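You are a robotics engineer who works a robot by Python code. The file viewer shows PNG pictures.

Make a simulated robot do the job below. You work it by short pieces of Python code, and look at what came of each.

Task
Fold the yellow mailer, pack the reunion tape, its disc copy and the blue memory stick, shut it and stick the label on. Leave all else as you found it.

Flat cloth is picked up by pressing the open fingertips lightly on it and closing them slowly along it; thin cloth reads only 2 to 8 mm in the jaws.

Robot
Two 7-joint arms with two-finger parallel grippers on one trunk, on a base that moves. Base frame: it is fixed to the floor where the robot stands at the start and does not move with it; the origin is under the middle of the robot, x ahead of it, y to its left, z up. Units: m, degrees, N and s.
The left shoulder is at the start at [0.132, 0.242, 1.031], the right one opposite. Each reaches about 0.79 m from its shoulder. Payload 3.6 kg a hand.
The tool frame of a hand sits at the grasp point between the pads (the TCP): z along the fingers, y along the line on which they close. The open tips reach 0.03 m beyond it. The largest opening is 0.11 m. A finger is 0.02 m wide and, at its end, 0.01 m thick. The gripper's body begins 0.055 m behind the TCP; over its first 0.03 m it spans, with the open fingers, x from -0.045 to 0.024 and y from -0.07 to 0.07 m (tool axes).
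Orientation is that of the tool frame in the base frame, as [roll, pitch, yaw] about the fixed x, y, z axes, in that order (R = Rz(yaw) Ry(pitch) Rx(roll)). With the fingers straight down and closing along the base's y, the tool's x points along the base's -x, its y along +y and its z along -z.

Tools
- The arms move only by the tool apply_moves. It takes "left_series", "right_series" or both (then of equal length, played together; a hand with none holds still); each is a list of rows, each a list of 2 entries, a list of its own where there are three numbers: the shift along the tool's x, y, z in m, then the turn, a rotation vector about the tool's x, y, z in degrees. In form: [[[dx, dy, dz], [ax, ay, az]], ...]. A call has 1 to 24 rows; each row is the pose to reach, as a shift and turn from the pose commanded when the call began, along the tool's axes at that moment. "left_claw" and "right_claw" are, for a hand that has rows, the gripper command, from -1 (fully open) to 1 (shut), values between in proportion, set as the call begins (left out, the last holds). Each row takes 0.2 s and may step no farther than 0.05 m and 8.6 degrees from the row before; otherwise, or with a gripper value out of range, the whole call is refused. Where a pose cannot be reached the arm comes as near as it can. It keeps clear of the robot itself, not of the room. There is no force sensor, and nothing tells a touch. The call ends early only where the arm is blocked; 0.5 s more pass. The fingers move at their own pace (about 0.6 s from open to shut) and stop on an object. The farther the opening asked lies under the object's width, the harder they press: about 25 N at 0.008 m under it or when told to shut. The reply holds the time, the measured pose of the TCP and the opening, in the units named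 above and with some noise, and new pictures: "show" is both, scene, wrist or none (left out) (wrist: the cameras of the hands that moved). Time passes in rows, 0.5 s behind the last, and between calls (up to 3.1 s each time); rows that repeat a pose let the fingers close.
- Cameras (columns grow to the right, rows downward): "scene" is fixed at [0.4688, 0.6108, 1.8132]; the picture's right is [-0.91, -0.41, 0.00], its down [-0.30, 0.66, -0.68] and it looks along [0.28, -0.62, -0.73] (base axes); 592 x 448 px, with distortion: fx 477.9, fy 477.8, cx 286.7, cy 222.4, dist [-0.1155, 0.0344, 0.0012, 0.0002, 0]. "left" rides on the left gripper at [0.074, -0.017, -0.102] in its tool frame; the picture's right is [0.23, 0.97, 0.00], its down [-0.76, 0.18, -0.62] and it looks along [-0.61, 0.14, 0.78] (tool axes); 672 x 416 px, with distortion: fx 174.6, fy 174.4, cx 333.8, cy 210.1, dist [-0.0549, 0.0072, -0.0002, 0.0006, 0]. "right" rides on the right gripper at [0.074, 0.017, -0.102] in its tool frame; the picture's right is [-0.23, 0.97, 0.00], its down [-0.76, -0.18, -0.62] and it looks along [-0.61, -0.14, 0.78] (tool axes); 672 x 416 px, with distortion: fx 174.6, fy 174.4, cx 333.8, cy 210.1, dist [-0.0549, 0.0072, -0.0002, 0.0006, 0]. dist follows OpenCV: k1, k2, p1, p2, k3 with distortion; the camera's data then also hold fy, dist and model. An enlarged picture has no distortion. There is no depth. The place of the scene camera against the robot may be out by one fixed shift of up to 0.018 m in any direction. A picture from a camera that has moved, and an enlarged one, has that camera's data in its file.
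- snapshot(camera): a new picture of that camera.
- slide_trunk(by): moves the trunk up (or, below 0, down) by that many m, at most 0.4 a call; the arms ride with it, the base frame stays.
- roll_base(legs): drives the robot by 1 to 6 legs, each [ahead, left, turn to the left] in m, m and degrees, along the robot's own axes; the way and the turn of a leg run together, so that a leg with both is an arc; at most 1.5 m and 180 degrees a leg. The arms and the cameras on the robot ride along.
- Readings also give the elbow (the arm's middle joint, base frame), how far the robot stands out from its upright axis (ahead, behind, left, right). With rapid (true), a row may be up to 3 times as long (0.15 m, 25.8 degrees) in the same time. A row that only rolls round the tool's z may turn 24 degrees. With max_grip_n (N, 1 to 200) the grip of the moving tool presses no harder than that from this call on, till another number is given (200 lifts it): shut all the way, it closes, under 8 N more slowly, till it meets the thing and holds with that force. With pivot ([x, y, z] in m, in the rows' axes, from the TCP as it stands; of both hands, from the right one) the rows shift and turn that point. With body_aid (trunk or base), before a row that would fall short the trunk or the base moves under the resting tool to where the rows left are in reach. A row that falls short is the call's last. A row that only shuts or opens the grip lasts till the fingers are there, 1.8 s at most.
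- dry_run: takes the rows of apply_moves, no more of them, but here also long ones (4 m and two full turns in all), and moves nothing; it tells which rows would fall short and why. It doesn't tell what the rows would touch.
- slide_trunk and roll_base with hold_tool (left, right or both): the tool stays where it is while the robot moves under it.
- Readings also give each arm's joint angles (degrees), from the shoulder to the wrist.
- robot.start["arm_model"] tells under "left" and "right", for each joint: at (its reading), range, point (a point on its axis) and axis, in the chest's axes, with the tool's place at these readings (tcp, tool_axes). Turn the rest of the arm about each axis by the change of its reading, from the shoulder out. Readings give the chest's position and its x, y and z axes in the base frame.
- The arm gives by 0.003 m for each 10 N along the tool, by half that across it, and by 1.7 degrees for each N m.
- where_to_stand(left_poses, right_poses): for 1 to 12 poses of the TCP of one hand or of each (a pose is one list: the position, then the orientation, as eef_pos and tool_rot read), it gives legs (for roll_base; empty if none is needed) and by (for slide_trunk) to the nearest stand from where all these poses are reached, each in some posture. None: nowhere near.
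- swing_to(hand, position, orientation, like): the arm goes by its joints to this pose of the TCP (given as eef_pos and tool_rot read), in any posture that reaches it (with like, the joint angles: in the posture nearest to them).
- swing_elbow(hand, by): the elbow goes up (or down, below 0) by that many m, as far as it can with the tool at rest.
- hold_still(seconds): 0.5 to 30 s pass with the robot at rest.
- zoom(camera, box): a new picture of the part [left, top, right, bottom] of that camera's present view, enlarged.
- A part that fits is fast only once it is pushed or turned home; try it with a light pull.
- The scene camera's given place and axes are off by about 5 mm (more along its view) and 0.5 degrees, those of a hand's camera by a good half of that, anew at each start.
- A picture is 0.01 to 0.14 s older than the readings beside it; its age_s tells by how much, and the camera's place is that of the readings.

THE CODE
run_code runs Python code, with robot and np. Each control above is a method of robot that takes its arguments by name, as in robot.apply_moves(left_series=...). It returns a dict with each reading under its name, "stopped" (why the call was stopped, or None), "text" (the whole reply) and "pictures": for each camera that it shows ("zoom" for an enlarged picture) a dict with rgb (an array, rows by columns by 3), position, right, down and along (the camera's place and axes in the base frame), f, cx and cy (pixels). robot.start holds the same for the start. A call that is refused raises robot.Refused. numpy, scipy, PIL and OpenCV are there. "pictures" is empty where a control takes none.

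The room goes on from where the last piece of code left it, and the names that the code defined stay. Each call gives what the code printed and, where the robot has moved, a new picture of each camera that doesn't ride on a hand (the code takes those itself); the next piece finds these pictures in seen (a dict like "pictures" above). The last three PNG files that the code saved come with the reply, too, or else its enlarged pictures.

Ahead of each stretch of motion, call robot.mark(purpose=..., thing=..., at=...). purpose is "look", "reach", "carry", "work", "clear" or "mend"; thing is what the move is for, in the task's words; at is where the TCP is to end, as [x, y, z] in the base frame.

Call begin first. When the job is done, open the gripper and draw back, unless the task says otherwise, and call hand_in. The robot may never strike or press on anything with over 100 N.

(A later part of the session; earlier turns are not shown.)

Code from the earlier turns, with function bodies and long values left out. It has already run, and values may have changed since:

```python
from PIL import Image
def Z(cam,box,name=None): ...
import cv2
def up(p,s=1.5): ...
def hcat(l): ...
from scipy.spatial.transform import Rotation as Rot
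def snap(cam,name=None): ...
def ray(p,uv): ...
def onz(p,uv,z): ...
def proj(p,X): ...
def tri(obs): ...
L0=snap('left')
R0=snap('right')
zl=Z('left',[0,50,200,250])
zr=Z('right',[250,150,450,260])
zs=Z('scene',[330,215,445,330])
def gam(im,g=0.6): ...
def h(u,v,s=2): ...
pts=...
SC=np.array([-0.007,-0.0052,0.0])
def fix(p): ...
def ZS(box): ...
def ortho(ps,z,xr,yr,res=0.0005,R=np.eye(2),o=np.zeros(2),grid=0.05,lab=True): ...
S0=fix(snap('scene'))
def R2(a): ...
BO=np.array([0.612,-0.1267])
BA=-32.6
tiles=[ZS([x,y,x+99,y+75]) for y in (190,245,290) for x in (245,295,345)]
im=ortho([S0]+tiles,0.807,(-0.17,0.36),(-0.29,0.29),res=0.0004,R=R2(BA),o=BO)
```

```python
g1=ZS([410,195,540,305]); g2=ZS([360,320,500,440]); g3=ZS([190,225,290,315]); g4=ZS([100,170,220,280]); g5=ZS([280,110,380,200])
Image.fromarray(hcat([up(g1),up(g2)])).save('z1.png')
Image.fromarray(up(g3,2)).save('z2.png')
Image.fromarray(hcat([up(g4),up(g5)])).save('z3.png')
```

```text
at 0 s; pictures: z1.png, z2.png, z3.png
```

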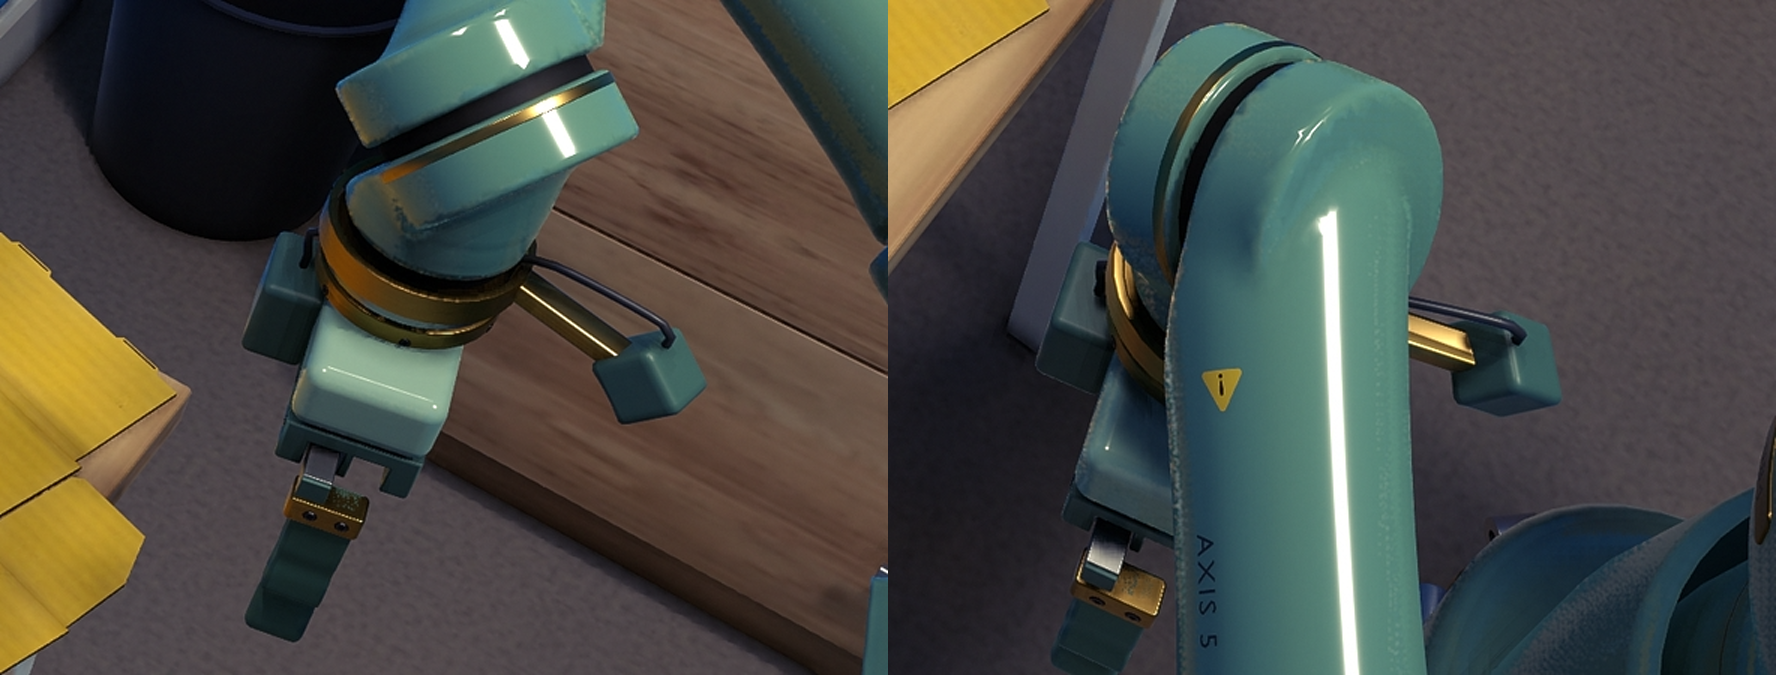

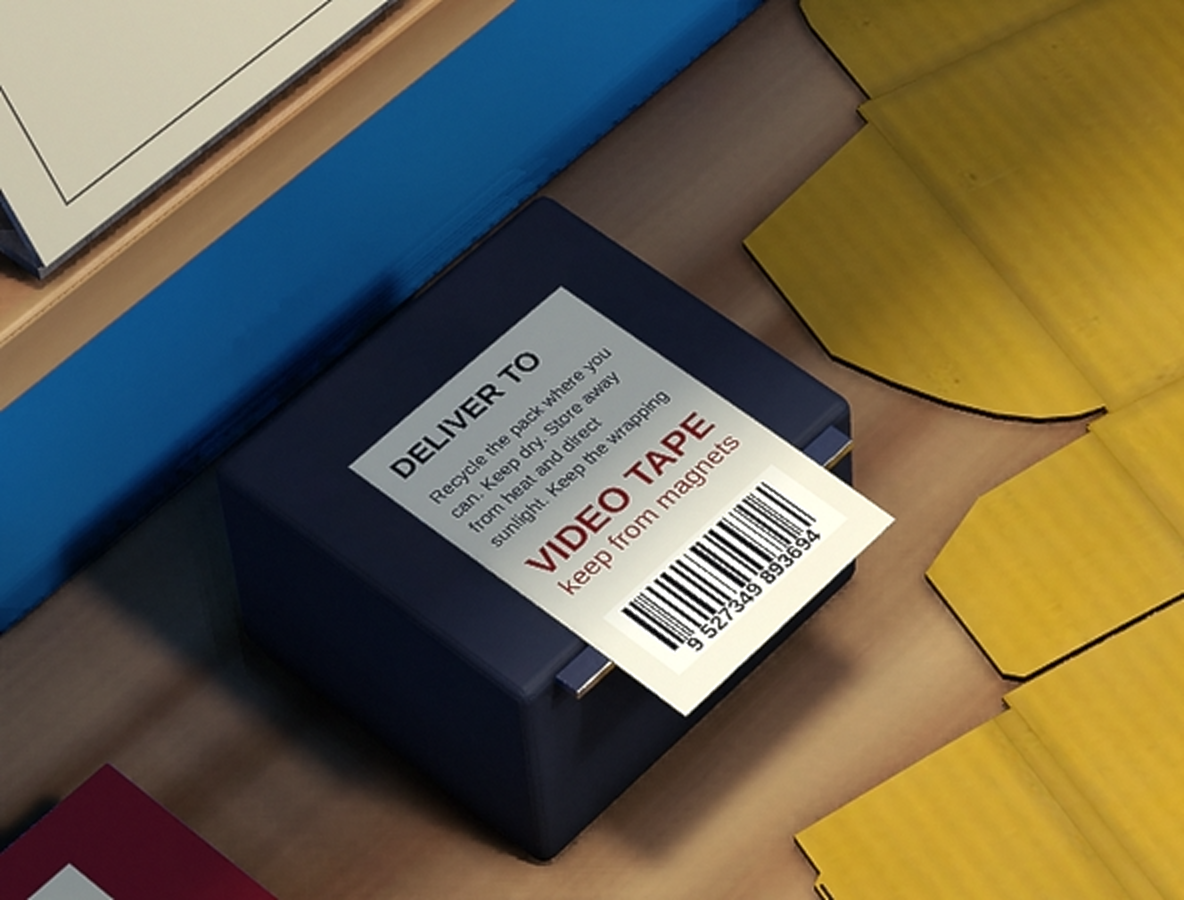

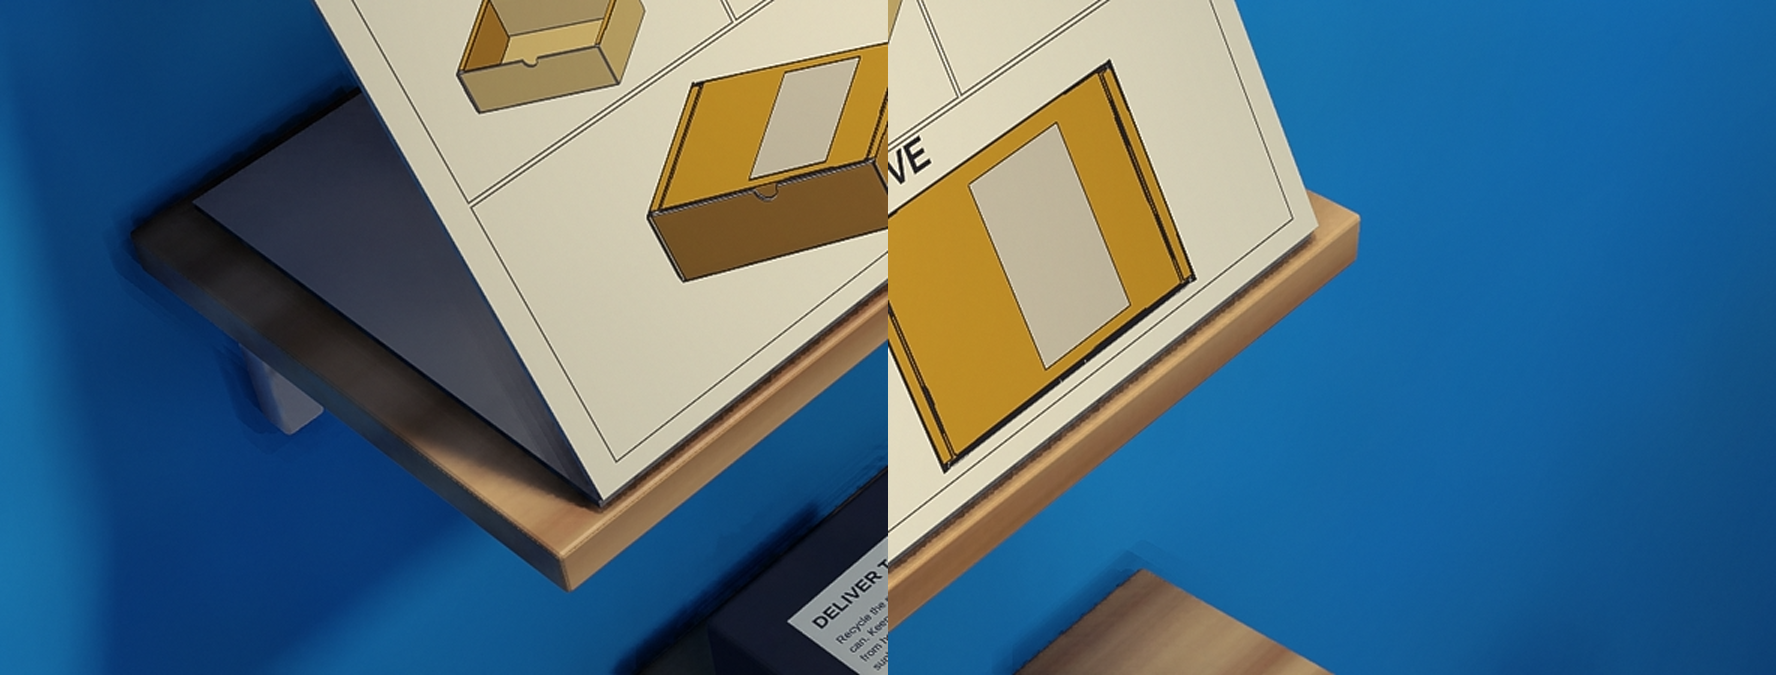

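```python
ZT=0.805
def onplane(p,uv,p0,n):
    v=ray(p,uv); n=np.array(n,float); t=((np.array(p0)-p['position'])@n)/(v@n)
    return np.squeeze(p['position']+v*t[:,None])
tbr=onz(g5,h(1143-888,570,1.5),ZT); tb2=onz(g3,h(5,625),ZT); print('table back right',tbr,tb2)
d=(tb2-tbr);d/=np.linalg.norm(d); print('angle',np.degrees(np.arctan2(-d[0],d[1])))
nw=np.array([d[1],-d[0],0])
for gap in (0,0.02):
    s=onplane(g4,h(135,232,1.5),tbr+gap*nw,nw); print('shelf back left',s, 'front left',onz(g4,h(565,553,1.5),s[2]),'front right',onz(g5,h(1360-888,215,1.5),s[2]))
print('table front right',onz(fix(zs),h(963,345),ZT))
# dispenser
b0=onz(g3,h(543,860),ZT); print('disp bottom front-left',b0)
for z in (0.86,0.87,0.88,0.89):
    print(z,onz(g3,h(527,697),z), [onz(g3,h(*q),z)[:2] for q in [(349,466),(561,287),(895,518),(685,716)]])
f1=Z('right',[190,140,300,270]); f2=Z('right',[380,140,520,250]);f3=Z('left',[140,140,280,260]); f4=Z('left',[370,170,500,310])
Image.fromarray(gam(np.vstack([hcat([f1['rgb'],f2['rgb']]),hcat([f3['rgb'],f4['rgb']])]))).save('z1.png')
```

```text
table back right [ 0.8671 -0.4224  0.805 ] [1.0064 0.0667 0.805 ]
angle -15.895281336288935
shelf back left [1.0347 0.1659 1.1757] front left [0.8409 0.2186 1.1757] front right [ 0.7203 -0.2146  1.1757]
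shelf back left [1.0517 0.1528 1.1567] front left [0.8522 0.207  1.1567] front right [ 0.728  -0.239   1.1567]
table front right [ 0.4278 -0.2985  0.805 ]
disp bottom front-left [0.8457 0.0714 0.805 ]
0.86 [0.8504 0.0618 0.86  ] [array([0.9249, 0.0191]), array([ 0.9042, -0.0541]), array([ 0.7929, -0.0231]), array([0.8132, 0.0509])]
0.87 [0.8463 0.0675 0.87  ] [array([0.92  , 0.0253]), array([ 0.8996, -0.0472]), array([ 0.7895, -0.0165]), array([0.8095, 0.0567])]
0.88 [0.8423 0.0732 0.88  ] [array([0.9151, 0.0314]), array([ 0.895 , -0.0402]), array([ 0.786 , -0.0099]), array([0.8058, 0.0625])]
0.89 [0.8382 0.0789 0.89  ] [array([0.9103, 0.0376]), array([ 0.8903, -0.0333]), array([ 0.7825, -0.0033]), array([0.8021, 0.0683])]
at 0 s; pictures: z1.png
```

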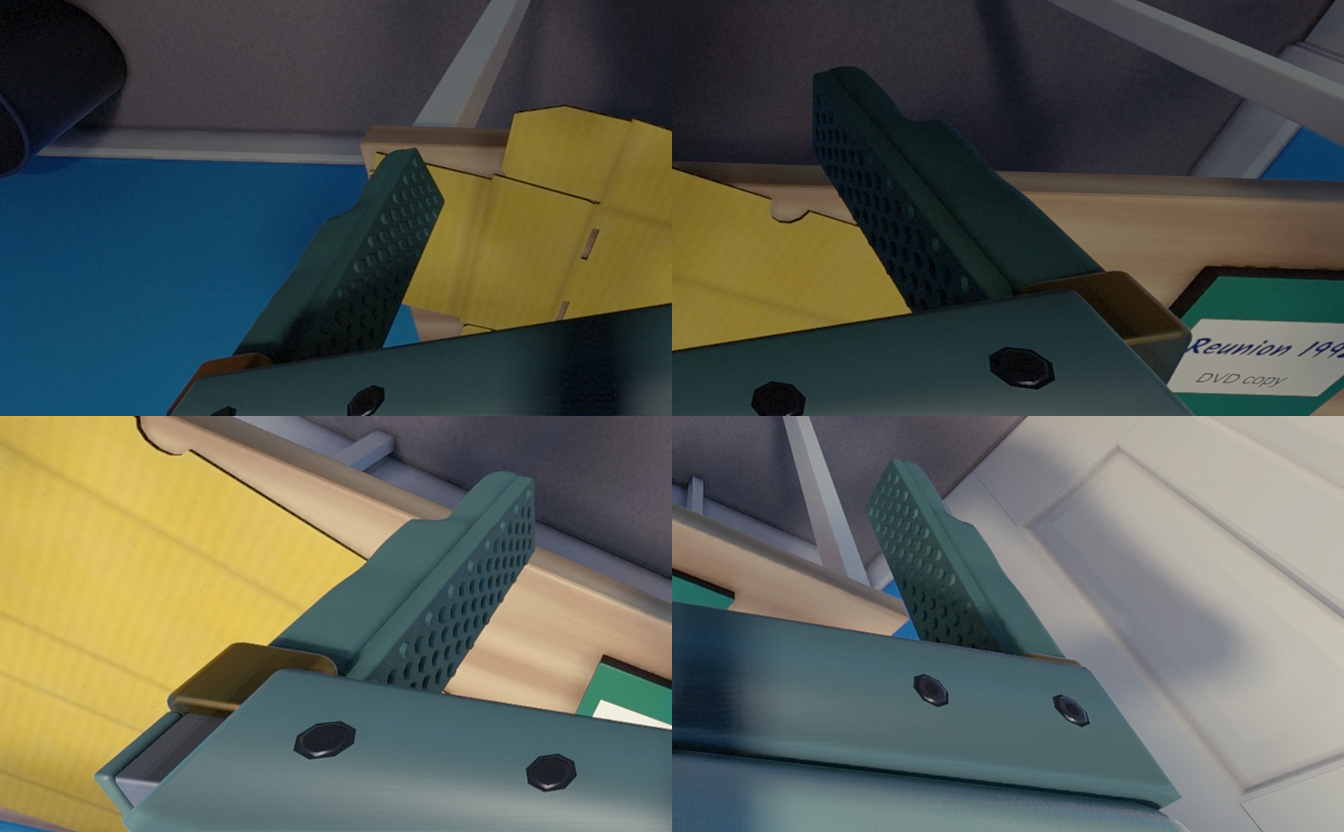

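```python
def Rm(rpy): return Rot.from_euler('xyz',rpy,degrees=True).as_matrix()
st=robot.start
PL,RL=np.array(st['left_eef_pos']),Rm(st['left_tool_rot']); PR,RR=np.array(st['right_eef_pos']),Rm(st['right_tool_rot'])
def toolpt(p,uv,P,R,ax,val):
    X=onplane(p,uv,P+R[:,ax]*val,R[:,ax]); return (X-P)@R
print('left cam, -y finger, on plane x=0.01')
for q in [(533,478),(515,474),(497,471),(484,477),(450,517),(412,520),(372,557),(345,585),(272,646),(362,678),(343,672)]:
    print(q,toolpt(f3,(q[0],q[1]-416),PL,RL,0,0.01))
print('pad plane'); 
for q in [(533,478),(535,547),(442,690),(372,680)]: print(q,toolpt(f3,(q[0],q[1]-416),PL,RL,1,-0.055))
print('brass x=.0125')
for q in [(238,643),(325,655),(170,700)]: print(q,toolpt(f3,(q[0],q[1]-416),PL,RL,0,0.0125))
print('rail x=.024')
for q in [(280,670),(125,822)]: print(q,toolpt(f3,(q[0],q[1]-416),PL,RL,0,0.024))
for q in [(1085,668),(1180,798)]: print(q,toolpt(f4,(q[0]-672,q[1]-416),PL,RL,0,0.024))
for q in [(300,540),(62,800),(985,612),(1100,800)]: print('body',q,toolpt(L0,h(*q),PL,RL,0,0.026))
# overlay of a box model on the scene zoom
def boxpts(lo,hi): return np.array([[x,y,z] for x in (lo[0],hi[0]) for y in (lo[1],hi[1]) for z in (lo[2],hi[2])])
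EDG=[(0,1),(2,3),(4,5),(6,7),(0,2),(1,3),(4,6),(5,7),(0,4),(1,5),(2,6),(3,7)]
def handboxes(w,side):
    s=1 if side=='right' else -1
    B=[]
    for k in (1,-1):
        B.append(([-.01,k*w/2,0.006],[.01,k*(w/2+.01),.03]))
        B.append(([-.01,k*w/2,-0.04],[.01,k*(w/2+.016),.006]))
        B.append(([-.0125,k*(w/2-.002),-0.055],[.0125,k*(w/2+.022),-.04]))
    B.append(([-.024,-.055,-.072],[.024,.055,-.055]))
    B.append(([-.026,-.058,-.12],[.026,.058,-.072]))
    B.append(([-.052,-.025,-.125],[-.026,.025,-.08]))
    B.append(([.062,s*.017-.018,-.135],[.102,s*.017+.018,-.095]))
    return B
def drawhand(im,p,P,R,w,side,s=1,col=(255,0,0)):
    for lo,hi in handboxes(w,side):
        uv=(proj(p,boxpts(lo,hi)@R.T+P)+.5)*s-.5
        for a,b in EDG: cv2.line(im,tuple(np.round(uv[a]).astype(int)),tuple(np.round(uv[b]).astype(int)),col,1,cv2.LINE_AA)
im=up(g1,2).copy(); drawhand(im,g1,PR,RR,0.11,'right',2); Image.fromarray(im).save('z1.png')
```

```text
left cam, -y finger, on plane x=0.01
(533, 478) [ 0.01   -0.0583  0.0328]
(515, 474) [ 0.01   -0.0626  0.0329]
(497, 471) [ 0.01   -0.0666  0.0324]
(484, 477) [ 0.01   -0.0679  0.0277]
(450, 517) [ 0.01   -0.0668  0.0062]
(412, 520) [ 0.01   -0.0723  0.002 ]
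(372, 557) [ 0.01   -0.0721 -0.0132]
(345, 585) [ 0.01   -0.0716 -0.0225]
(272, 646) [ 0.01   -0.0723 -0.0394]
(362, 678) [ 0.01   -0.0587 -0.0427]
(343, 672) [ 0.01   -0.0615 -0.0421]
pad plane
(533, 478) [ 0.0149 -0.055   0.0222]
(535, 547) [-0.0032 -0.055   0.0229]
(442, 690) [-0.0036 -0.055  -0.0295]
(372, 680) [ 0.0136 -0.055  -0.0462]
brass x=.0125
(238, 643) [ 0.0125 -0.0739 -0.0424]
(325, 655) [ 0.0125 -0.0634 -0.0419]
(170, 700) [ 0.0125 -0.0739 -0.0536]
rail x=.024
(280, 670) [ 0.024  -0.0569 -0.0568]
(125, 822) [ 0.024  -0.0568 -0.0758]
(1085, 668) [ 0.024   0.0555 -0.0565]
(1180, 798) [ 0.024   0.0558 -0.0758]
body (300, 540) [ 0.026  -0.0526 -0.0801]
body (62, 800) [ 0.026  -0.0523 -0.102 ]
body (985, 612) [ 0.026   0.0505 -0.0793]
body (1100, 800) [ 0.026   0.0493 -0.102 ]
at 0 s; pictures: z1.png
```

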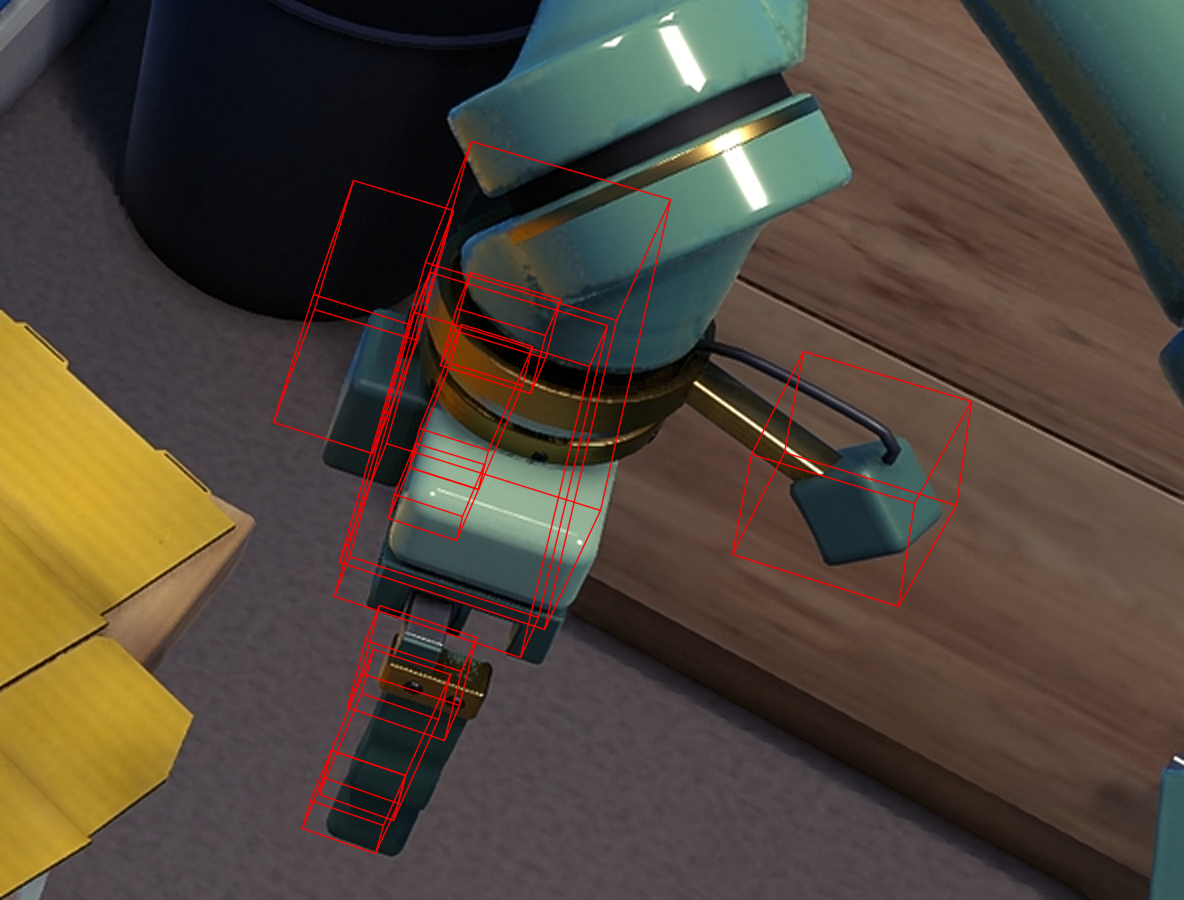

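```python
AM=robot.start['arm_model']
def fk_chest(side,q,full=False):
    m=AM[side]; R=np.eye(3); t=np.zeros(3); pts=[];axs=[]
    for i in range(7):
        a=np.array(m['axis'][i]);a/=np.linalg.norm(a);p=np.array(m['point'][i])
        pts.append(R@p+t);axs.append(R@a)
        Ri=Rot.from_rotvec(a*np.radians(q[i]-m['at'][i])).as_matrix()
        t=R@(p-Ri@p)+t; R=R@Ri
    P=R@np.array(m['tcp'])+t; Rt=R@np.array(m['tool_axes']).T
    return (P,Rt,np.array(pts),np.array(axs)) if full else (P,Rt)
def chest(r): return np.array(r['chest position']),np.array(r['chest axes']).T
def fk(side,q,C,full=False):
    o=fk_chest(side,q,True)
    return (C[1]@o[0]+C[0],C[1]@o[1],o[2]@C[1].T+C[0],o[3]@C[1].T)[:4 if full else 2]
C0=chest(st)
for s in ('left','right'):
    P,R,pts,axs=fk(s,AM[s]['at'],C0,True); print(P,Rot.from_matrix(R).as_euler('xyz',degrees=True));print(pts);print(axs)
def ik(side,P,R,C,q0,it=80,w0=0.0):
    q=np.array(q0,float); rg=np.array(AM[side]['range'])
    for k in range(it):
        p,r,pts,axs=fk(side,q,C,True)
        e=np.r_[P-p,0.2*Rot.from_matrix(R@r.T).as_rotvec()]
        if np.linalg.norm(e)<2e-4: break
        J=np.vstack([np.cross(axs,p-pts).T,0.2*axs.T])
        W=np.ones(7)
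        for _ in range(2):
            Jw=J*W; dq=W*(Jw.T@np.linalg.solve(Jw@Jw.T+1e-4*np.eye(6),e))
            W=np.where(((q<=rg[:,0]+1.01)&(dq<0))|((q>=rg[:,1]-1.01)&(dq>0)),0,W)
        dq=np.degrees(dq); dq*=min(1,15/np.abs(dq).max())
        q=np.clip(q+dq,rg[:,0]+1,rg[:,1]-1)
    return q,np.linalg.norm(e)
# furniture
print('dresser corner floor',onz(R0,h(355,248),0),onz(R0,h(240,0),0),onz(R0,h(262,280),0))
print('legs',onz(R0,h(620,232),0),onz(R0,h(888,245),0),onz(L0,h(468,155),0),onz(L0,h(714,286),0))
print('base',onz(R0,h(700,68),0.15),onz(R0,h(590,50),0.1),onz(L0,h(690,35),0.1))
print('door wall',onz(L0,h(1030,190),0),onz(L0,h(835,390),0))
for z in (0.7,0.8,0.9): print('dresser top',z,onz(S0,(543,85),z),onz(S0,(505,125),z),onz(S0,(590,170),z))
print(robot.start['text'])
```

```text
[0.4242 0.229  0.9925] [ 179.9918   -0.0308 -179.9488]
[[0.1305 0.1738 1.0308]
 [0.1305 0.2419 1.0308]
 [0.1771 0.3198 1.0532]
 [0.3075 0.4856 1.1168]
 [0.3613 0.4108 1.1462]
 [0.4243 0.229  1.1826]
 [0.4242 0.229  1.1275]]
[[ 0.     -1.      0.    ]
 [-0.4323  0.      0.9017]
 [-0.499  -0.8329 -0.2392]
 [ 0.4581 -0.0192 -0.8887]
 [-0.3212  0.9286 -0.1856]
 [-0.7837  0.3676  0.5007]
 [ 0.0005 -0.0001  1.    ]]
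[ 0.3844 -0.1426  0.9678] [-179.96     -0.029  -179.9759]
[[ 0.1305 -0.1735  1.0308]
 [ 0.1305 -0.2416  1.0308]
 [ 0.1947 -0.3044  1.0569]
 [ 0.3619 -0.4295  1.1273]
 [ 0.387  -0.3379  1.1456]
 [ 0.3846 -0.1425  1.1579]
 [ 0.3845 -0.1425  1.1028]]
[[ 0.     -1.      0.    ]
 [ 0.3762  0.     -0.9266]
 [ 0.6868 -0.6713  0.2787]
 [-0.4268 -0.062   0.9022]
 [-0.0126  0.998   0.0626]
 [-0.6895  0.5238 -0.5002]
 [-0.0005 -0.0007 -1.    ]]
dresser corner floor [ 0.305  -1.0617  0.    ] [-0.1696 -0.941   0.    ] [ 0.3014 -1.4314  0.    ]
legs [ 0.4601 -0.2949  0.    ] [0.657  0.4421 0.    ] [ 0.4644 -0.2898  0.    ] [0.6486 0.4272 0.    ]
base [ 0.1948 -0.0341  0.15  ] [ 0.1109 -0.2369  0.1   ] [0.1492 0.2098 0.1   ]
door wall [0.1804 1.1962 0.    ] [0.91   0.9913 0.    ]
dresser top 0.7 [ 0.1748 -1.6368  0.7   ] [ 0.3078 -1.2154  0.7   ] [-0.0293 -1.0642  0.7   ]
dresser top 0.8 [ 0.2005 -1.4354  0.8   ] [ 0.3216 -1.0518  0.8   ] [ 0.0149 -0.9142  0.8   ]
dresser top 0.9 [ 0.2263 -1.2339  0.9   ] [ 0.3354 -0.8882  0.9   ] [ 0.059  -0.7642  0.9   ]
t: 0.0
left_eef_pos: [0.4244, 0.2281, 0.9915]
left_tool_rot: [-179.9, -0.2, 179.9]
left_width: 0.1102
left_joint angles: [133.8, 56.4, -88.0, 124.7, 159.5, -125.6, 115.2]
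left_elbow: [0.3117, 0.4861, 1.1166]
right_eef_pos: [0.3862, -0.143, 0.9665]
right_tool_rot: [-179.9, -0.1, 180.0]
right_width: 0.1097
right_joint angles: [130.3, 42.2, -85.2, 131.4, -102.6, 114.7, -127.3]
right_elbow: [0.3645, -0.4292, 1.1283]
trunk travel left (down, up): [-0.15, 0.613]
robot x, y, heading: [-0.0007, -0.0008, 0.1]
stands out: [0.483, 0.276, 0.548, 0.493]
chest position: [0.1121, 0.0002, 1.0367]
chest axes: [[0.9497, 0.0, -0.3132], [0.0, 1.0, 0.0], [0.3132, 0.0, 0.9497]]
at 0 s; pictures: none, as the robot has not moved
```

```python
def Rz(a): return Rot.from_euler('z',a,degrees=True).as_matrix()
def Rx(a): return Rot.from_euler('x',a,degrees=True).as_matrix()
def Ry(a): return Rot.from_euler('y',a,degrees=True).as_matrix()
DOWN=np.diag([-1.,1,-1])
class Fr:
    def __init__(s,xy,a,z=ZT): s.o=np.array([xy[0],xy[1],z]); s.a=a; s.R=Rz(a)
    def w(s,p): return s.o+np.array(p,float)@s.R.T
    def b(s,p): return (np.array(p,float)-s.o)@s.R
    def tip(s,p,Rb):
        R=s.R@Rb; return s.w(p)-0.03*R[:,2],R
def ori(side=0,fwd=0,yaw=0,roll=0):
    # side: fingers tilt toward +v; fwd: fingers tilt toward +u; yaw about vertical
    return Rz(yaw)@Ry(-fwd)@Rx(side)@DOWN@Rz(roll)
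B0=Fr(BO,BA); B1=Fr(B0.w([0,-0.035,0])[:2],BA)
seqR=[((0.21,-0.2,0.05),ori(70)),((0.21,-0.14,-0.015),ori(90)),((0.2,-0.13,0.04),ori(85)),((0.11,-0.09,0.04),ori(70)),((0.05,-0.09,0.05),ori(70)),
((-0.115,-0.085,-0.012),ori(90,0,-20)),((-0.05,-0.09,0.045),ori(65,0,-20)),((-0.03,-0.10,0.03),ori(50,0,-20)),((0.08,-0.15,0.03),ori(50,0,20)),((0,-0.2,-0.012),ori(90)),((0,-0.11,0.07),ori(75)),((0,-0.09,0.04),ori(0)),((0,-0.105,0.03),ori(-10))]
seqL=[((-0.02,0.05,0),ori(0,35)),((0,0.06,0),ori(0,0)),((-0.08,0.15,0.03),ori(-50,0,20)),((0.08,0.15,0.03),ori(-40,0,-10)),((0,0.22,0.01),ori(-50)),((0,0.11,0.07),ori(-75)),((0,0.09,0.04),ori(0)),((0,0.105,0.03),ori(10))]
def interp(a,b,n):
    rv=Rot.from_matrix(b[1]@a[1].T).as_rotvec()
    return [(a[0]+(b[0]-a[0])*t,Rot.from_rotvec(rv*t).as_matrix()@a[1]) for t in np.linspace(0,1,n+1)[1:]]
def standC(xy,hd,dz,C=C0): return (Rz(hd)@C[0]+[xy[0],xy[1],dz],Rz(hd)@C[1])
def follow(side,poses,C,q0,n=4):
    q=np.array(q0);cur=fk(side,q,C);out=[]
    for ps in poses:
        for P,R in interp(cur,ps,n): q,e=ik(side,P,R,C,q,30)
        cur=ps;out.append((q.copy(),e))
    return out
rg=np.array(AM['left']['range'])
for hd in (-16,-25,-32):
  for us,vs in ((-0.36,-0.05),(-0.42,-0.05),(-0.36,0.0),(-0.42,0)):
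    for dz in (0,0.1):
        xy=B1.w([us,vs,0])[:2]-Rz(hd)[:2,0]*0.13
        C=standC(xy,hd,dz); s=''
        for side,seq in (('right',seqR),('left',seqL)):
            o=follow(side,[B1.tip(*x) for x in seq],C,AM[side]['at'])
            s+=' | '+' '.join('X' if e>1e-3 else '%d'%min(np.min(q-rg[:,0]),np.min(rg[:,1]-q)) for q,e in o)
        print(hd,us,vs,dz,xy.round(2),s)
```

```text
-16 -0.36 -0.05 0 [0.14 0.03]  | X X X 7 16 X X X X X 12 17 15 | 15 36 17 18 15 8 32 32
-16 -0.36 -0.05 0.1 [0.14 0.03]  | X X X X 1 X 1 X X X X 9 7 | 22 35 24 25 21 8 40 35
-16 -0.42 -0.05 0 [0.09 0.06]  | X X X X 9 X 1 5 X X 10 22 19 | 28 29 30 9 X X X X
-16 -0.42 -0.05 0.1 [0.09 0.06]  | X X X X X X 12 13 X X X 16 13 | 34 28 36 X 20 7 33 29
-16 -0.36 0.0 0 [0.16 0.07]  | X X X X 7 X X X X X 6 17 18 | 21 28 13 22 21 16 32 28
-16 -0.36 0.0 0.1 [0.16 0.07]  | X X X X X X 3 3 X X X 6 2 | 27 27 20 28 26 15 31 26
-16 -0.42 0 0 [0.11 0.11]  | X X X X 1 X 2 5 X X 1 23 18 | 31 21 26 21 21 14 26 22
-16 -0.42 0 0.1 [0.11 0.11]  | X X X X X X 12 13 X X X 14 10 | 31 20 33 X X X X X
-25 -0.36 -0.05 0 [0.15 0.05]  | X X X 2 12 X X 1 X X 14 28 27 | 9 39 9 18 14 5 32 31
-25 -0.36 -0.05 0.1 [0.15 0.05]  | X X X X X X 8 9 X X X 13 11 | 16 42 16 25 19 5 38 40
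-25 -0.42 -0.05 0 [0.09 0.08]  | X X X X 4 X 8 13 X X 7 26 23 | 21 40 21 17 14 6 33 32
-25 -0.42 -0.05 0.1 [0.09 0.08]  | X X X X X X 18 21 X X X 26 23 | 27 40 28 23 19 6 45 41
-25 -0.36 0.0 0 [0.17 0.09]  | X X X X 5 X X 1 X X 5 20 17 | 15 38 5 22 21 15 32 30
-25 -0.36 0.0 0.1 [0.17 0.09]  | X X X X X X 8 9 X X X 8 4 | 22 37 13 28 25 12 41 36
-25 -0.42 0 0 [0.12 0.13]  | X X X X X X 9 13 X X X 21 19 | 26 33 18 21 20 14 32 31
-25 -0.42 0 0.1 [0.12 0.13]  | X X X X X X 19 20 X X X 19 15 | 32 32 25 27 24 12 37 33
-32 -0.36 -0.05 0 [0.15 0.06]  | X X X X 9 X 2 7 X X 10 25 23 | 4 32 3 18 12 1 30 30
-32 -0.36 -0.05 0.1 [0.15 0.06]  | X X X X X X 13 15 X X X 26 25 | 11 35 11 24 16 1 31 33
-32 -0.42 -0.05 0 [0.1 0.1]  | X X X X X 1 14 20 X X 4 25 23 | 15 39 15 17 13 2 33 31
-32 -0.42 -0.05 0.1 [0.1 0.1]  | X X X X X X 24 27 X X X 30 28 | 22 49 22 23 17 2 46 44
-32 -0.36 0.0 0 [0.18 0.11]  | X X X X 2 X 3 7 X X 2 20 17 | 10 37 X 23 20 10 32 29
-32 -0.36 0.0 0.1 [0.18 0.11]  | X X X X X X 13 14 X X X 13 10 | 17 40 8 28 23 7 35 35
-32 -0.42 0 0 [0.13 0.14]  | X X X X X X 15 20 X X X 17 15 | 21 39 11 21 19 11 32 30
-32 -0.42 0 0.1 [0.13 0.14]  | X X X X X X 24 27 X X X 28 27 | 27 41 19 26 23 9 46 41
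at 0 s; pictures: none, as the robot has not moved
```

```python
hd=-28; xy=B1.w([-0.39,-0.04,0])[:2]-Rz(hd)[:2,0]*0.13; C=standC(xy,hd,0.0); print(xy)
for side,seq in (('right',seqR),('left',seqL)):
    o=follow(side,[B1.tip(*x) for x in seq],C,AM[side]['at'])
    for (q,e),x in zip(o,seq): print(side,x[0],q.round(0),round(e,3),B1.b(fk(side,q,C,True)[2][3]).round(2))
rng=np.random.default_rng(0)
def allik(side,P,R,C,n=30):
    S=[]
    for k in range(n):
        q0=rng.uniform(rg[:,0],rg[:,1]); q0[:4]=np.array([100,50,-70,80])+rng.normal(0,30,4); q0=np.clip(q0,rg[:,0]+2,rg[:,1]-2)
        q,e=ik(side,P,R,C,q0,60)
        if e<1e-3: S.append(q)
    return S
for x in (seqR[1],seqR[5],seqR[9]):
    print(x[0])
    for q in allik('right',*B1.tip(*x),C,12): print(q.round(0),B1.b(fk('right',q,C,True)[2][3]).round(2))
```

```text
[0.1283 0.0813]
right (0.21, -0.2, 0.05) [  68.   38.  -28.   66. -101.   86. -171.] 0.09 [-0.15 -0.44  0.08]
right (0.21, -0.14, -0.015) [  53.   25.  -14.   64. -100.   77. -171.] 0.126 [-0.18 -0.39  0.01]
right (0.2, -0.13, 0.04) [  59.   26.  -17.   67. -100.   81. -171.] 0.093 [-0.15 -0.39  0.03]
right (0.11, -0.09, 0.04) [  62.   33.  -33.   84.  -98.   81. -171.] 0.019 [-0.15 -0.42  0.05]
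right (0.05, -0.09, 0.05) [  58.   41.  -37.  100.  -90.   73. -166.] 0.0 [-0.18 -0.46  0.05]
right (-0.115, -0.085, -0.012) [  -3.   36.  -16.  133.  -90.   37. -171.] 0.004 [-0.42 -0.46 -0.02]
right (-0.05, -0.09, 0.045) [  33.   46.  -23.  139. -129.   64. -118.] 0.0 [-0.27 -0.49  0.01]
right (-0.03, -0.1, 0.03) [  49.   47.  -33.  134. -134.   81. -116.] 0.0 [-0.22 -0.49  0.05]
right (0.08, -0.15, 0.03) [  95.   51.  -79.   91.  -81.   76. -171.] 0.056 [-0.14 -0.49  0.18]
right (0, -0.2, -0.012) [  17.   28.    8.  102. -100.   90. -171.] 0.094 [-0.34 -0.43 -0.05]
right (0, -0.11, 0.07) [  43.   40.  -19.  112.  -94.   79. -164.] 0.0 [-0.23 -0.46  0.01]
right (0, -0.09, 0.04) [ 103.   26.  -77.  103. -137.  126. -143.] 0.0 [-0.07 -0.37  0.21]
right (0, -0.105, 0.03) [ 108.   22.  -86.  101. -139.  131. -145.] 0.0 [-0.06 -0.35  0.23]
left (-0.02, 0.05, 0) [ 104.   27.  -96.  130.   85. -113.  137.] 0.0 [-0.13  0.34  0.2 ]
left (0, 0.06, 0) [ 107.   24.  -90.   99.  124. -109.  106.] 0.0 [-0.12  0.32  0.22]
left (-0.08, 0.15, 0.03) [ 72.  77. -62. 132. 116. -51.  72.] 0.0 [-0.35  0.51  0.18]
left (0.08, 0.15, 0.03) [  93.   37.  -67.   71.  145. -104.   50.] 0.0 [-0.17  0.39  0.17]
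left (0, 0.22, 0.01) [ 76.  61. -59.  93. 148. -89.  43.] 0.0 [-0.28  0.47  0.15]
left (0, 0.11, 0.07) [ 68.  53. -53.  98. 157. -73.  36.] 0.0 [-0.26  0.45  0.11]
left (0, 0.09, 0.04) [ 115.   28.  -92.  102.  131. -109.  103.] 0.0 [-0.13  0.35  0.26]
left (0, 0.105, 0.03) [ 118.   24.  -99.  100.  133. -114.  108.] 0.0 [-0.13  0.33  0.27]
(0.21, -0.14, -0.015)
(-0.115, -0.085, -0.012)
[ 13.  57. -41. 132. 160. -12. -29.] [-0.34 -0.53  0.04]
[ 14.  58. -42. 132. 163. -12. -32.] [-0.34 -0.53  0.04]
[  71.   66. -108.  132.  -99.  -32. -112.] [-0.23 -0.54  0.13]
[ 14.  58. -42. 132. 163. -12. -32.] [-0.34 -0.53  0.04]
[  22.   61.  -52.  132. -163.  -12.  -64.] [-0.32 -0.54  0.06]
[  -2.  -21.   18.  132. -140.  115.  157.] [-0.45 -0.18 -0.06]
[ 26.  63. -56. 132.  23.  13.  98.] [-0.31 -0.54  0.06]
[  74.   65. -112.  132.   66.   34.   50.] [-0.23 -0.54  0.13]
[ 15.  58. -43. 132. -21.  12. 140.] [-0.34 -0.53  0.04]
[ -2.  38. -17. 132. 114. -35.  22.] [-0.42 -0.47 -0.02]
[  7.  53. -33. 132. -52.  17. 167.] [-0.37 -0.52  0.02]
(0, -0.2, -0.012)
[ 43.  59. -45.  91. -42.  74. 144.] [-0.26 -0.53  0.07]
[ 70.  65. -84.  91. -19.  70. 128.] [-0.22 -0.54  0.13]
[  30.   12.   19.   91. -126.  131.  150.] [-0.27 -0.35 -0.07]
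[ 63.  64. -74.  91. -25.  70. 132.] [-0.23 -0.54  0.12]
[ 31.  47. -20.  91. 163. -84.  23.] [-0.28 -0.49  0.02]
[ 29.  42. -14.  91. 159. -88.  28.] [-0.28 -0.48  0.  ]
at 0 s; pictures: none, as the robot has not moved
```

```python
B1=Fr(B0.w([0,-0.06,0])[:2],BA)
def arc(th,r,hu=0.0665,s=1,off=0.012):
    t=np.radians(th); return hu+s*(r*np.cos(t)+off*np.sin(t)), r*np.sin(t)-off*np.cos(t)
seqR=[((0.15,-0.22,0.06),ori(60,0,-15,60)),((0.175,-0.12,-0.016),ori(88,0,-12,90))]
for th in (30,60,90,125):
    u,z=arc(th,0.105); seqR.append(((u,-0.1,z),ori(85,0,-5,90)))
seqR+=[((-0.06,-0.24,0.08),ori(70,0,-20,90)),((-0.115,-0.085,-0.014),ori(88,0,-20,90)),((-0.05,-0.09,0.045),ori(65,0,-20,90)),((-0.03,-0.10,0.03),ori(50,0,-20,60)),((0.08,-0.15,0.03),ori(50,0,10,60)),((0,-0.18,-0.015),ori(60,0,0,0)),((0,-0.11,0.07),ori(70)),((0,-0.09,0.04),ori(0)),((0,-0.105,0.03),ori(-10))]
for hd in (-20,-28,-35):
  for us,vs in ((-0.34,-0.06),(-0.38,-0.06),(-0.34,0.0),(-0.38,0)):
    for dz in (0,0.06):
        xy=B1.w([us,vs,0])[:2]-Rz(hd)[:2,0]*0.13
        C=standC(xy,hd,dz); s=''
        for side,seq in (('right',seqR),('left',seqL)):
            o=follow(side,[B1.tip(*x) for x in seq],C,AM[side]['at'])
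            s+=' | '+' '.join('X' if e>1e-3 else '%d'%min(np.min(q-rg[:,0]),np.min(rg[:,1]-q)) for q,e in o)
        print(hd,us,vs,dz,xy.round(2),s)
```

```text
-20 -0.34 -0.06 0 [ 0.14 -0.  ]  | 37 47 52 40 26 13 X 1 X X 11 1 12 24 27 | 8 38 10 18 14 5 32 31
-20 -0.34 -0.06 0.06 [ 0.14 -0.  ]  | 40 37 50 45 31 19 1 1 X X 9 X 15 18 17 | 11 39 14 22 18 6 36 38
-20 -0.38 -0.06 0 [0.11 0.02]  | 47 49 61 50 35 22 1 1 X 1 7 1 16 32 35 | 15 39 18 17 14 6 33 32
-20 -0.38 -0.06 0.06 [0.11 0.02]  | 51 39 51 56 40 28 6 1 2 1 15 X 11 20 18 | 19 40 22 21 17 6 42 41
-20 -0.34 0.0 0 [0.17 0.05]  | 42 34 48 42 28 16 4 X X X 17 X X 5 4 | 15 33 5 23 22 16 32 30
-20 -0.34 0.0 0.06 [0.17 0.05]  | 46 26 39 44 33 22 8 X X X 9 X 2 15 11 | 18 33 9 27 25 15 38 33
-20 -0.38 0 0 [0.14 0.07]  | 53 40 51 52 37 24 9 X X X 7 X 9 23 19 | 22 31 14 22 21 15 32 30
-20 -0.38 0 0.06 [0.14 0.07]  | 45 31 42 48 42 30 14 1 3 X 15 X X 16 12 | 25 30 17 26 24 15 35 30
-28 -0.34 -0.06 0 [0.15 0.02]  | 45 57 62 48 34 20 X 1 X X 4 1 14 32 35 | 2 30 3 18 12 1 28 30
-28 -0.34 -0.06 0.06 [0.15 0.02]  | 48 45 57 54 39 26 5 1 1 1 4 X 12 25 24 | 6 32 7 22 15 1 28 30
-28 -0.38 -0.06 0 [0.11 0.04]  | 56 54 58 60 44 29 6 7 3 1 9 1 14 40 40 | 9 39 11 17 12 2 32 31
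-28 -0.38 -0.06 0.06 [0.11 0.04]  | 59 42 53 63 49 35 11 14 8 4 2 X 8 28 26 | 13 41 15 21 16 2 38 40
-28 -0.34 0.0 0 [0.18 0.07]  | 50 47 58 50 36 22 8 6 X X 7 X 10 25 23 | 10 36 X 23 21 13 32 30
-28 -0.34 0.0 0.06 [0.18 0.07]  | 50 37 48 56 41 28 12 1 2 1 15 X 1 19 16 | 13 37 3 28 24 12 33 36
-28 -0.38 0 0 [0.14 0.09]  | 54 47 56 62 46 31 14 2 3 X 11 X 7 27 24 | 16 39 7 22 21 13 32 30
-28 -0.38 0 0.06 [0.14 0.09]  | 47 35 46 56 51 37 18 2 9 1 9 X X 21 17 | 20 40 10 26 23 12 42 39
-35 -0.34 -0.06 0 [0.15 0.03]  | 53 51 53 57 41 27 4 8 1 6 2 1 13 38 32 | X 24 X 14 8 1 22 23
-35 -0.34 -0.06 0.06 [0.15 0.03]  | 57 46 49 57 46 32 9 19 7 9 8 X 9 31 30 | 1 25 3 21 11 1 22 23
-35 -0.38 -0.06 0 [0.12 0.05]  | 62 44 45 53 52 36 12 13 9 3 23 X 13 33 31 | 4 33 5 16 9 1 31 29
-35 -0.38 -0.06 0.06 [0.12 0.05]  | 56 24 40 51 57 42 16 24 14 4 27 X 4 34 32 | 8 34 9 20 12 1 31 33
-35 -0.34 0.0 0 [0.19 0.08]  | 56 51 60 58 43 29 12 1 1 X 12 X 8 30 28 | 5 29 X 23 18 4 27 29
-35 -0.34 0.0 0.06 [0.19 0.08]  | 50 39 50 60 48 34 16 4 7 2 13 X X 23 20 | 8 31 X 28 22 4 26 29
-35 -0.38 0 0 [0.15 0.1 ]  | 51 42 50 60 54 38 19 14 9 1 32 X 4 25 23 | 11 38 1 22 19 8 32 30
-35 -0.38 0 0.06 [0.15 0.1 ]  | 45 9 37 57 59 44 23 25 14 1 21 X X 30 29 | 15 40 5 26 21 7 35 38
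at 0 s; pictures: none, as the robot has not moved
```

```python
for hd in (-28,-33):
  for us,vs in ((-0.42,-0.06),(-0.45,-0.06),(-0.42,-0.02),(-0.45,-0.02)):
    for dz in (0,0.06):
        xy=B1.w([us,vs,0])[:2]-Rz(hd)[:2,0]*0.13
        C=standC(xy,hd,dz); s=''
        for side,seq in (('right',seqR),('left',seqL)):
            o=follow(side,[B1.tip(*x) for x in seq],C,AM[side]['at'])
            s+=' | '+' '.join('X' if e>1e-3 else '%d'%min(np.min(q-rg[:,0]),np.min(rg[:,1]-q)) for q,e in o)
        print(hd,us,vs,dz,xy.round(2),s)
hd=-30;xy=B1.w([-0.42,-0.04,0])[:2]-Rz(hd)[:2,0]*0.13;C=standC(xy,hd,0.0);print(xy)
for side,seq in (('right',seqR),('left',seqL)):
    o=follow(side,[B1.tip(*x) for x in seq],C,AM[side]['at'])
    for (q,e),x in zip(o,seq): print(side,np.round(x[0],2),q.round(0),round(e,3),B1.b(fk(side,q,C,True)[2][3]).round(2))
```

```text
-28 -0.42 -0.06 0 [0.08 0.06]  | 59 41 47 59 55 39 14 15 11 1 8 X 11 29 27 | 17 39 19 16 13 3 33 32
-28 -0.42 -0.06 0.06 [0.08 0.06]  | 53 X 33 56 60 44 18 26 16 5 12 X 3 29 27 | 20 46 22 21 16 3 42 41
-28 -0.45 -0.06 0 [0.05 0.08]  | 54 X 23 53 62 47 20 19 17 1 23 X 7 24 21 | 24 40 25 16 13 3 33 33
-28 -0.45 -0.06 0.06 [0.05 0.08]  | 47 X X 46 61 52 24 30 22 4 23 X X 26 24 | 27 43 29 20 16 4 42 42
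-28 -0.42 -0.02 0 [0.1  0.09]  | 52 38 46 64 56 40 18 8 11 X 17 X 5 24 22 | 21 39 16 20 18 10 32 31
-28 -0.42 -0.02 0.06 [0.1  0.09]  | 46 X 31 56 61 45 22 17 16 1 7 X X 25 22 | 24 40 20 23 20 9 41 40
-28 -0.45 -0.02 0 [0.08 0.11]  | 47 X 19 54 66 48 24 20 15 1 25 X 1 19 17 | 28 37 23 19 17 10 33 32
-28 -0.45 -0.02 0.06 [0.08 0.11]  | 40 X X X X X X X X X X X X X X | 31 37 26 23 20 9 41 38
-33 -0.42 -0.06 0 [0.08 0.07]  | 56 22 33 50 59 44 18 18 16 3 31 X 8 27 24 | 13 39 15 16 11 1 33 31
-33 -0.42 -0.06 0.06 [0.08 0.07]  | 50 X X 47 57 50 22 29 20 5 27 X 1 28 26 | 16 46 18 20 14 1 42 41
-33 -0.45 -0.06 0 [0.06 0.09]  | 49 X X 44 55 53 24 23 22 8 27 X 4 21 18 | 19 39 21 16 11 1 33 32
-33 -0.45 -0.06 0.06 [0.06 0.09]  | 42 X X X X X X X X X X X X X X | 22 49 24 20 14 1 42 42
-33 -0.42 -0.02 0 [0.11 0.1 ]  | 49 13 31 54 63 45 22 18 15 2 25 X 3 22 20 | 17 39 12 19 16 7 32 31
-33 -0.42 -0.02 0.06 [0.11 0.1 ]  | 43 X X X X X X X X X X X X X X | 21 47 15 23 19 6 42 40
-33 -0.45 -0.02 0 [0.08 0.12]  | 42 X X 42 59 54 28 23 22 9 22 X X 17 15 | 23 40 18 19 16 7 33 31
-33 -0.45 -0.02 0.06 [0.08 0.12]  | 35 X X 29 57 59 32 34 27 10 18 X X 22 21 | 26 44 21 23 19 7 41 40
[0.0917 0.0803]
right [ 0.15 -0.22  0.06] [  90.   48.  -68.   69.  -71.   71. -117.] 0.0 [-0.18 -0.48  0.16]
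right [ 0.18 -0.12 -0.02] [  76.   22.  -58.   36.  -50.   79. -127.] 0.0 [-0.15 -0.37  0.08]
right [ 0.16 -0.1   0.04] [  82.   25.  -62.   44.  -53.   80. -118.] 0.0 [-0.14 -0.38  0.11]
right [ 0.13 -0.1   0.08] [  80.   35.  -60.   66.  -51.   68. -104.] 0.0 [-0.16 -0.43  0.11]
right [ 0.08 -0.1   0.1 ] [ 76.  44. -59.  86. -50.  57. -94.] 0.0 [-0.19 -0.47  0.11]
right [ 0.02 -0.1   0.09] [ 69.  52. -58. 102. -48.  48. -90.] 0.0 [-0.23 -0.5   0.1 ]
right [-0.06 -0.24  0.08] [ 58.  90. -54. 126. -38.  35. -88.] 0.0 [-0.37 -0.59  0.22]
right [-0.12 -0.08 -0.01] [  30.   58.  -53.  127.  -21.   11. -123.] 0.0 [-0.34 -0.53  0.05]
right [-0.05 -0.09  0.04] [ 124.   57. -128.  131.    6.   -6. -101.] 0.0 [-0.21 -0.52  0.26]
right [-0.03 -0.1   0.03] [ 144.   41. -146.  126.   42.   -2. -153.] 0.0 [-0.19 -0.46  0.35]
right [ 0.08 -0.15  0.03] [ 126.   32. -136.   71.  -23.   70. -151.] 0.0 [-0.13 -0.42  0.29]
right [ 0.   -0.18 -0.02] [  50.   50.  -33.  101.  -95.   79. -171.] 0.02 [-0.27 -0.51  0.06]
right [ 0.   -0.11  0.07] [  59.   44.  -36.  103.  -88.   74. -164.] 0.0 [-0.23 -0.48  0.06]
right [ 0.   -0.09  0.04] [ 109.   22.  -85.   94. -129.  118. -145.] 0.0 [-0.1  -0.36  0.23]
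right [ 0.   -0.1   0.03] [ 113.   18.  -92.   91. -131.  123. -147.] 0.0 [-0.1  -0.34  0.25]
left [-0.02  0.05  0.  ] [ 103.   29.  -94.  126.   83. -111.  131.] 0.0 [-0.15  0.34  0.2 ]
left [0.   0.06 0.  ] [ 107.   24.  -89.   94.  124. -110.  103.] 0.0 [-0.14  0.31  0.22]
left [-0.08  0.15  0.03] [ 72.  76. -61. 128. 118. -52.  71.] 0.0 [-0.35  0.5   0.18]
left [0.08 0.15 0.03] [  94.   35.  -66.   63.  146. -107.   48.] 0.0 [-0.17  0.37  0.17]
left [0.   0.22 0.01] [ 77.  59. -59.  87. 149. -91.  43.] 0.0 [-0.28  0.46  0.14]
left [0.   0.11 0.07] [ 69.  51. -52.  92. 158. -75.  36.] 0.0 [-0.26  0.44  0.11]
left [0.   0.09 0.04] [ 114.   28.  -92.   96.  131. -110.  100.] 0.0 [-0.15  0.34  0.25]
left [0.   0.1  0.03] [ 117.   25.  -98.   94.  132. -116.  105.] 0.0 [-0.14  0.32  0.27]
at 0 s; pictures: none, as the robot has not moved
```

```python
CMD={}; LAST={}
def meas(r,s): return np.array(r[s+'_eef_pos']),Rm(r[s+'_tool_rot'])
def upd(r,sync=()):
    global LAST
    LAST=r
    for s in sync: CMD[s]=meas(r,s)
def rep(r,F=None):
    print('t',r['t'],'stopped',r['stopped'])
    for s in ('left','right'):
        P,R=meas(r,s); c=CMD[s]
        tp=P+0.03*R[:,2]
        print(s,'tip',F.b(tp) if F else tp,'err mm',((P-c[0])*1000).round(1),'deg',np.degrees(Rot.from_matrix(R@c[1].T).as_rotvec()).round(1),'w',r[s+'_width'],'q',np.round(r[s+'_joint angles']).astype(int))
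def path(start,wps,dl=0.035,da=7.5):
    out=[];cur=start
    for w in wps:
        l=w[2] if len(w)>2 else dl
        n=max(1,int(np.ceil(max(np.linalg.norm(w[0]-cur[0])/l,np.degrees(Rot.from_matrix(w[1]@cur[1].T).magnitude())/da)-1e-6)))
        out+=interp(cur,w,n);cur=w
    return out
def torows(side,poses):
    P0,R0_=CMD[side]
    return [[((P-P0)@R0_).tolist(),np.degrees(Rot.from_matrix(R0_.T@R).as_rotvec()).tolist()] for P,R in poses]
def claw(w): return float(np.clip(1-2*w/0.11,-1,1))
def stretch(l,n):
    return l+[l[-1]]*(n-len(l))
def play(left=None,right=None,lw=None,rw=None,show=None,F=None,**kw):
    n=max(len(left or []),len(right or [])); pics=None
    if left: left=stretch(left,n)
    if right: right=stretch(right,n)
    k=0;nch=int(np.ceil(n/24));m=int(np.ceil(n/nch))
    while k<n:
        a=dict(kw)
        for s,l,w in (('left',left,lw),('right',right,rw)):
            if l:
                a[s+'_series']=torows(s,l[k:k+m])
                if w is not None and k==0: a[s+'_claw']=claw(w)
        if show and k+m>=n: a['show']=show
        r=robot.apply_moves(**a); upd(r)
        for s,l in (('left',left),('right',right)):
            if l: CMD[s]=l[k:k+m][-1]
        if r['stopped']:
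            print(r['text']); break
        k+=m
    rep(r,F); return r
def dry(left=None,right=None):
    a={}
    n=max(len(left or []),len(right or []))
    for s,l in (('left',left),('right',right)):
        if l:
            l=stretch(l,n)
            idx=np.unique(np.round(np.linspace(0,n-1,min(n,24))).astype(int))
            a[s+'_series']=torows(s,[l[i] for i in idx])
    r=robot.dry_run(**a); print(r['text']); return r
robot.mark(purpose='reach',thing='yellow mailer',at=[0.57,0.07,0.99])
r=robot.roll_base(legs=[[0.07,0.092,-29]]); upd(r,('left','right')); print(r['text'])
L1=snap('left');R1=snap('right')
Image.fromarray(np.vstack([L1['rgb'],gam(R1['rgb'])])).save('z1.png')
```

```text
t: 1.9
left_eef_pos: [0.5739, 0.0658, 0.9929]
left_tool_rot: [180.0, -0.2, 151.2]
left_width: 0.1102
left_joint angles: [133.9, 56.4, -88.0, 124.6, 159.5, -125.6, 115.2]
left_elbow: [0.593, 0.3494, 1.1177]
right_eef_pos: [0.36, -0.2417, 0.9673]
right_tool_rot: [180.0, -0.1, 151.1]
right_width: 0.1097
right_joint angles: [130.3, 42.1, -85.2, 131.3, -102.6, 114.7, -127.3]
right_elbow: [0.2019, -0.4813, 1.1279]
trunk travel left (down, up): [-0.15, 0.613]
robot x, y, heading: [0.0886, 0.0728, -29.0]
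stands out: [0.483, 0.308, 0.548, 0.493]
chest position: [0.1895, 0.0172, 1.0369]
chest axes: [[0.8318, -0.4587, -0.3128], [0.4829, 0.8757, 0.0], [0.2739, -0.1511, 0.9498]]
at 2 s; pictures: scene, z1.png
```

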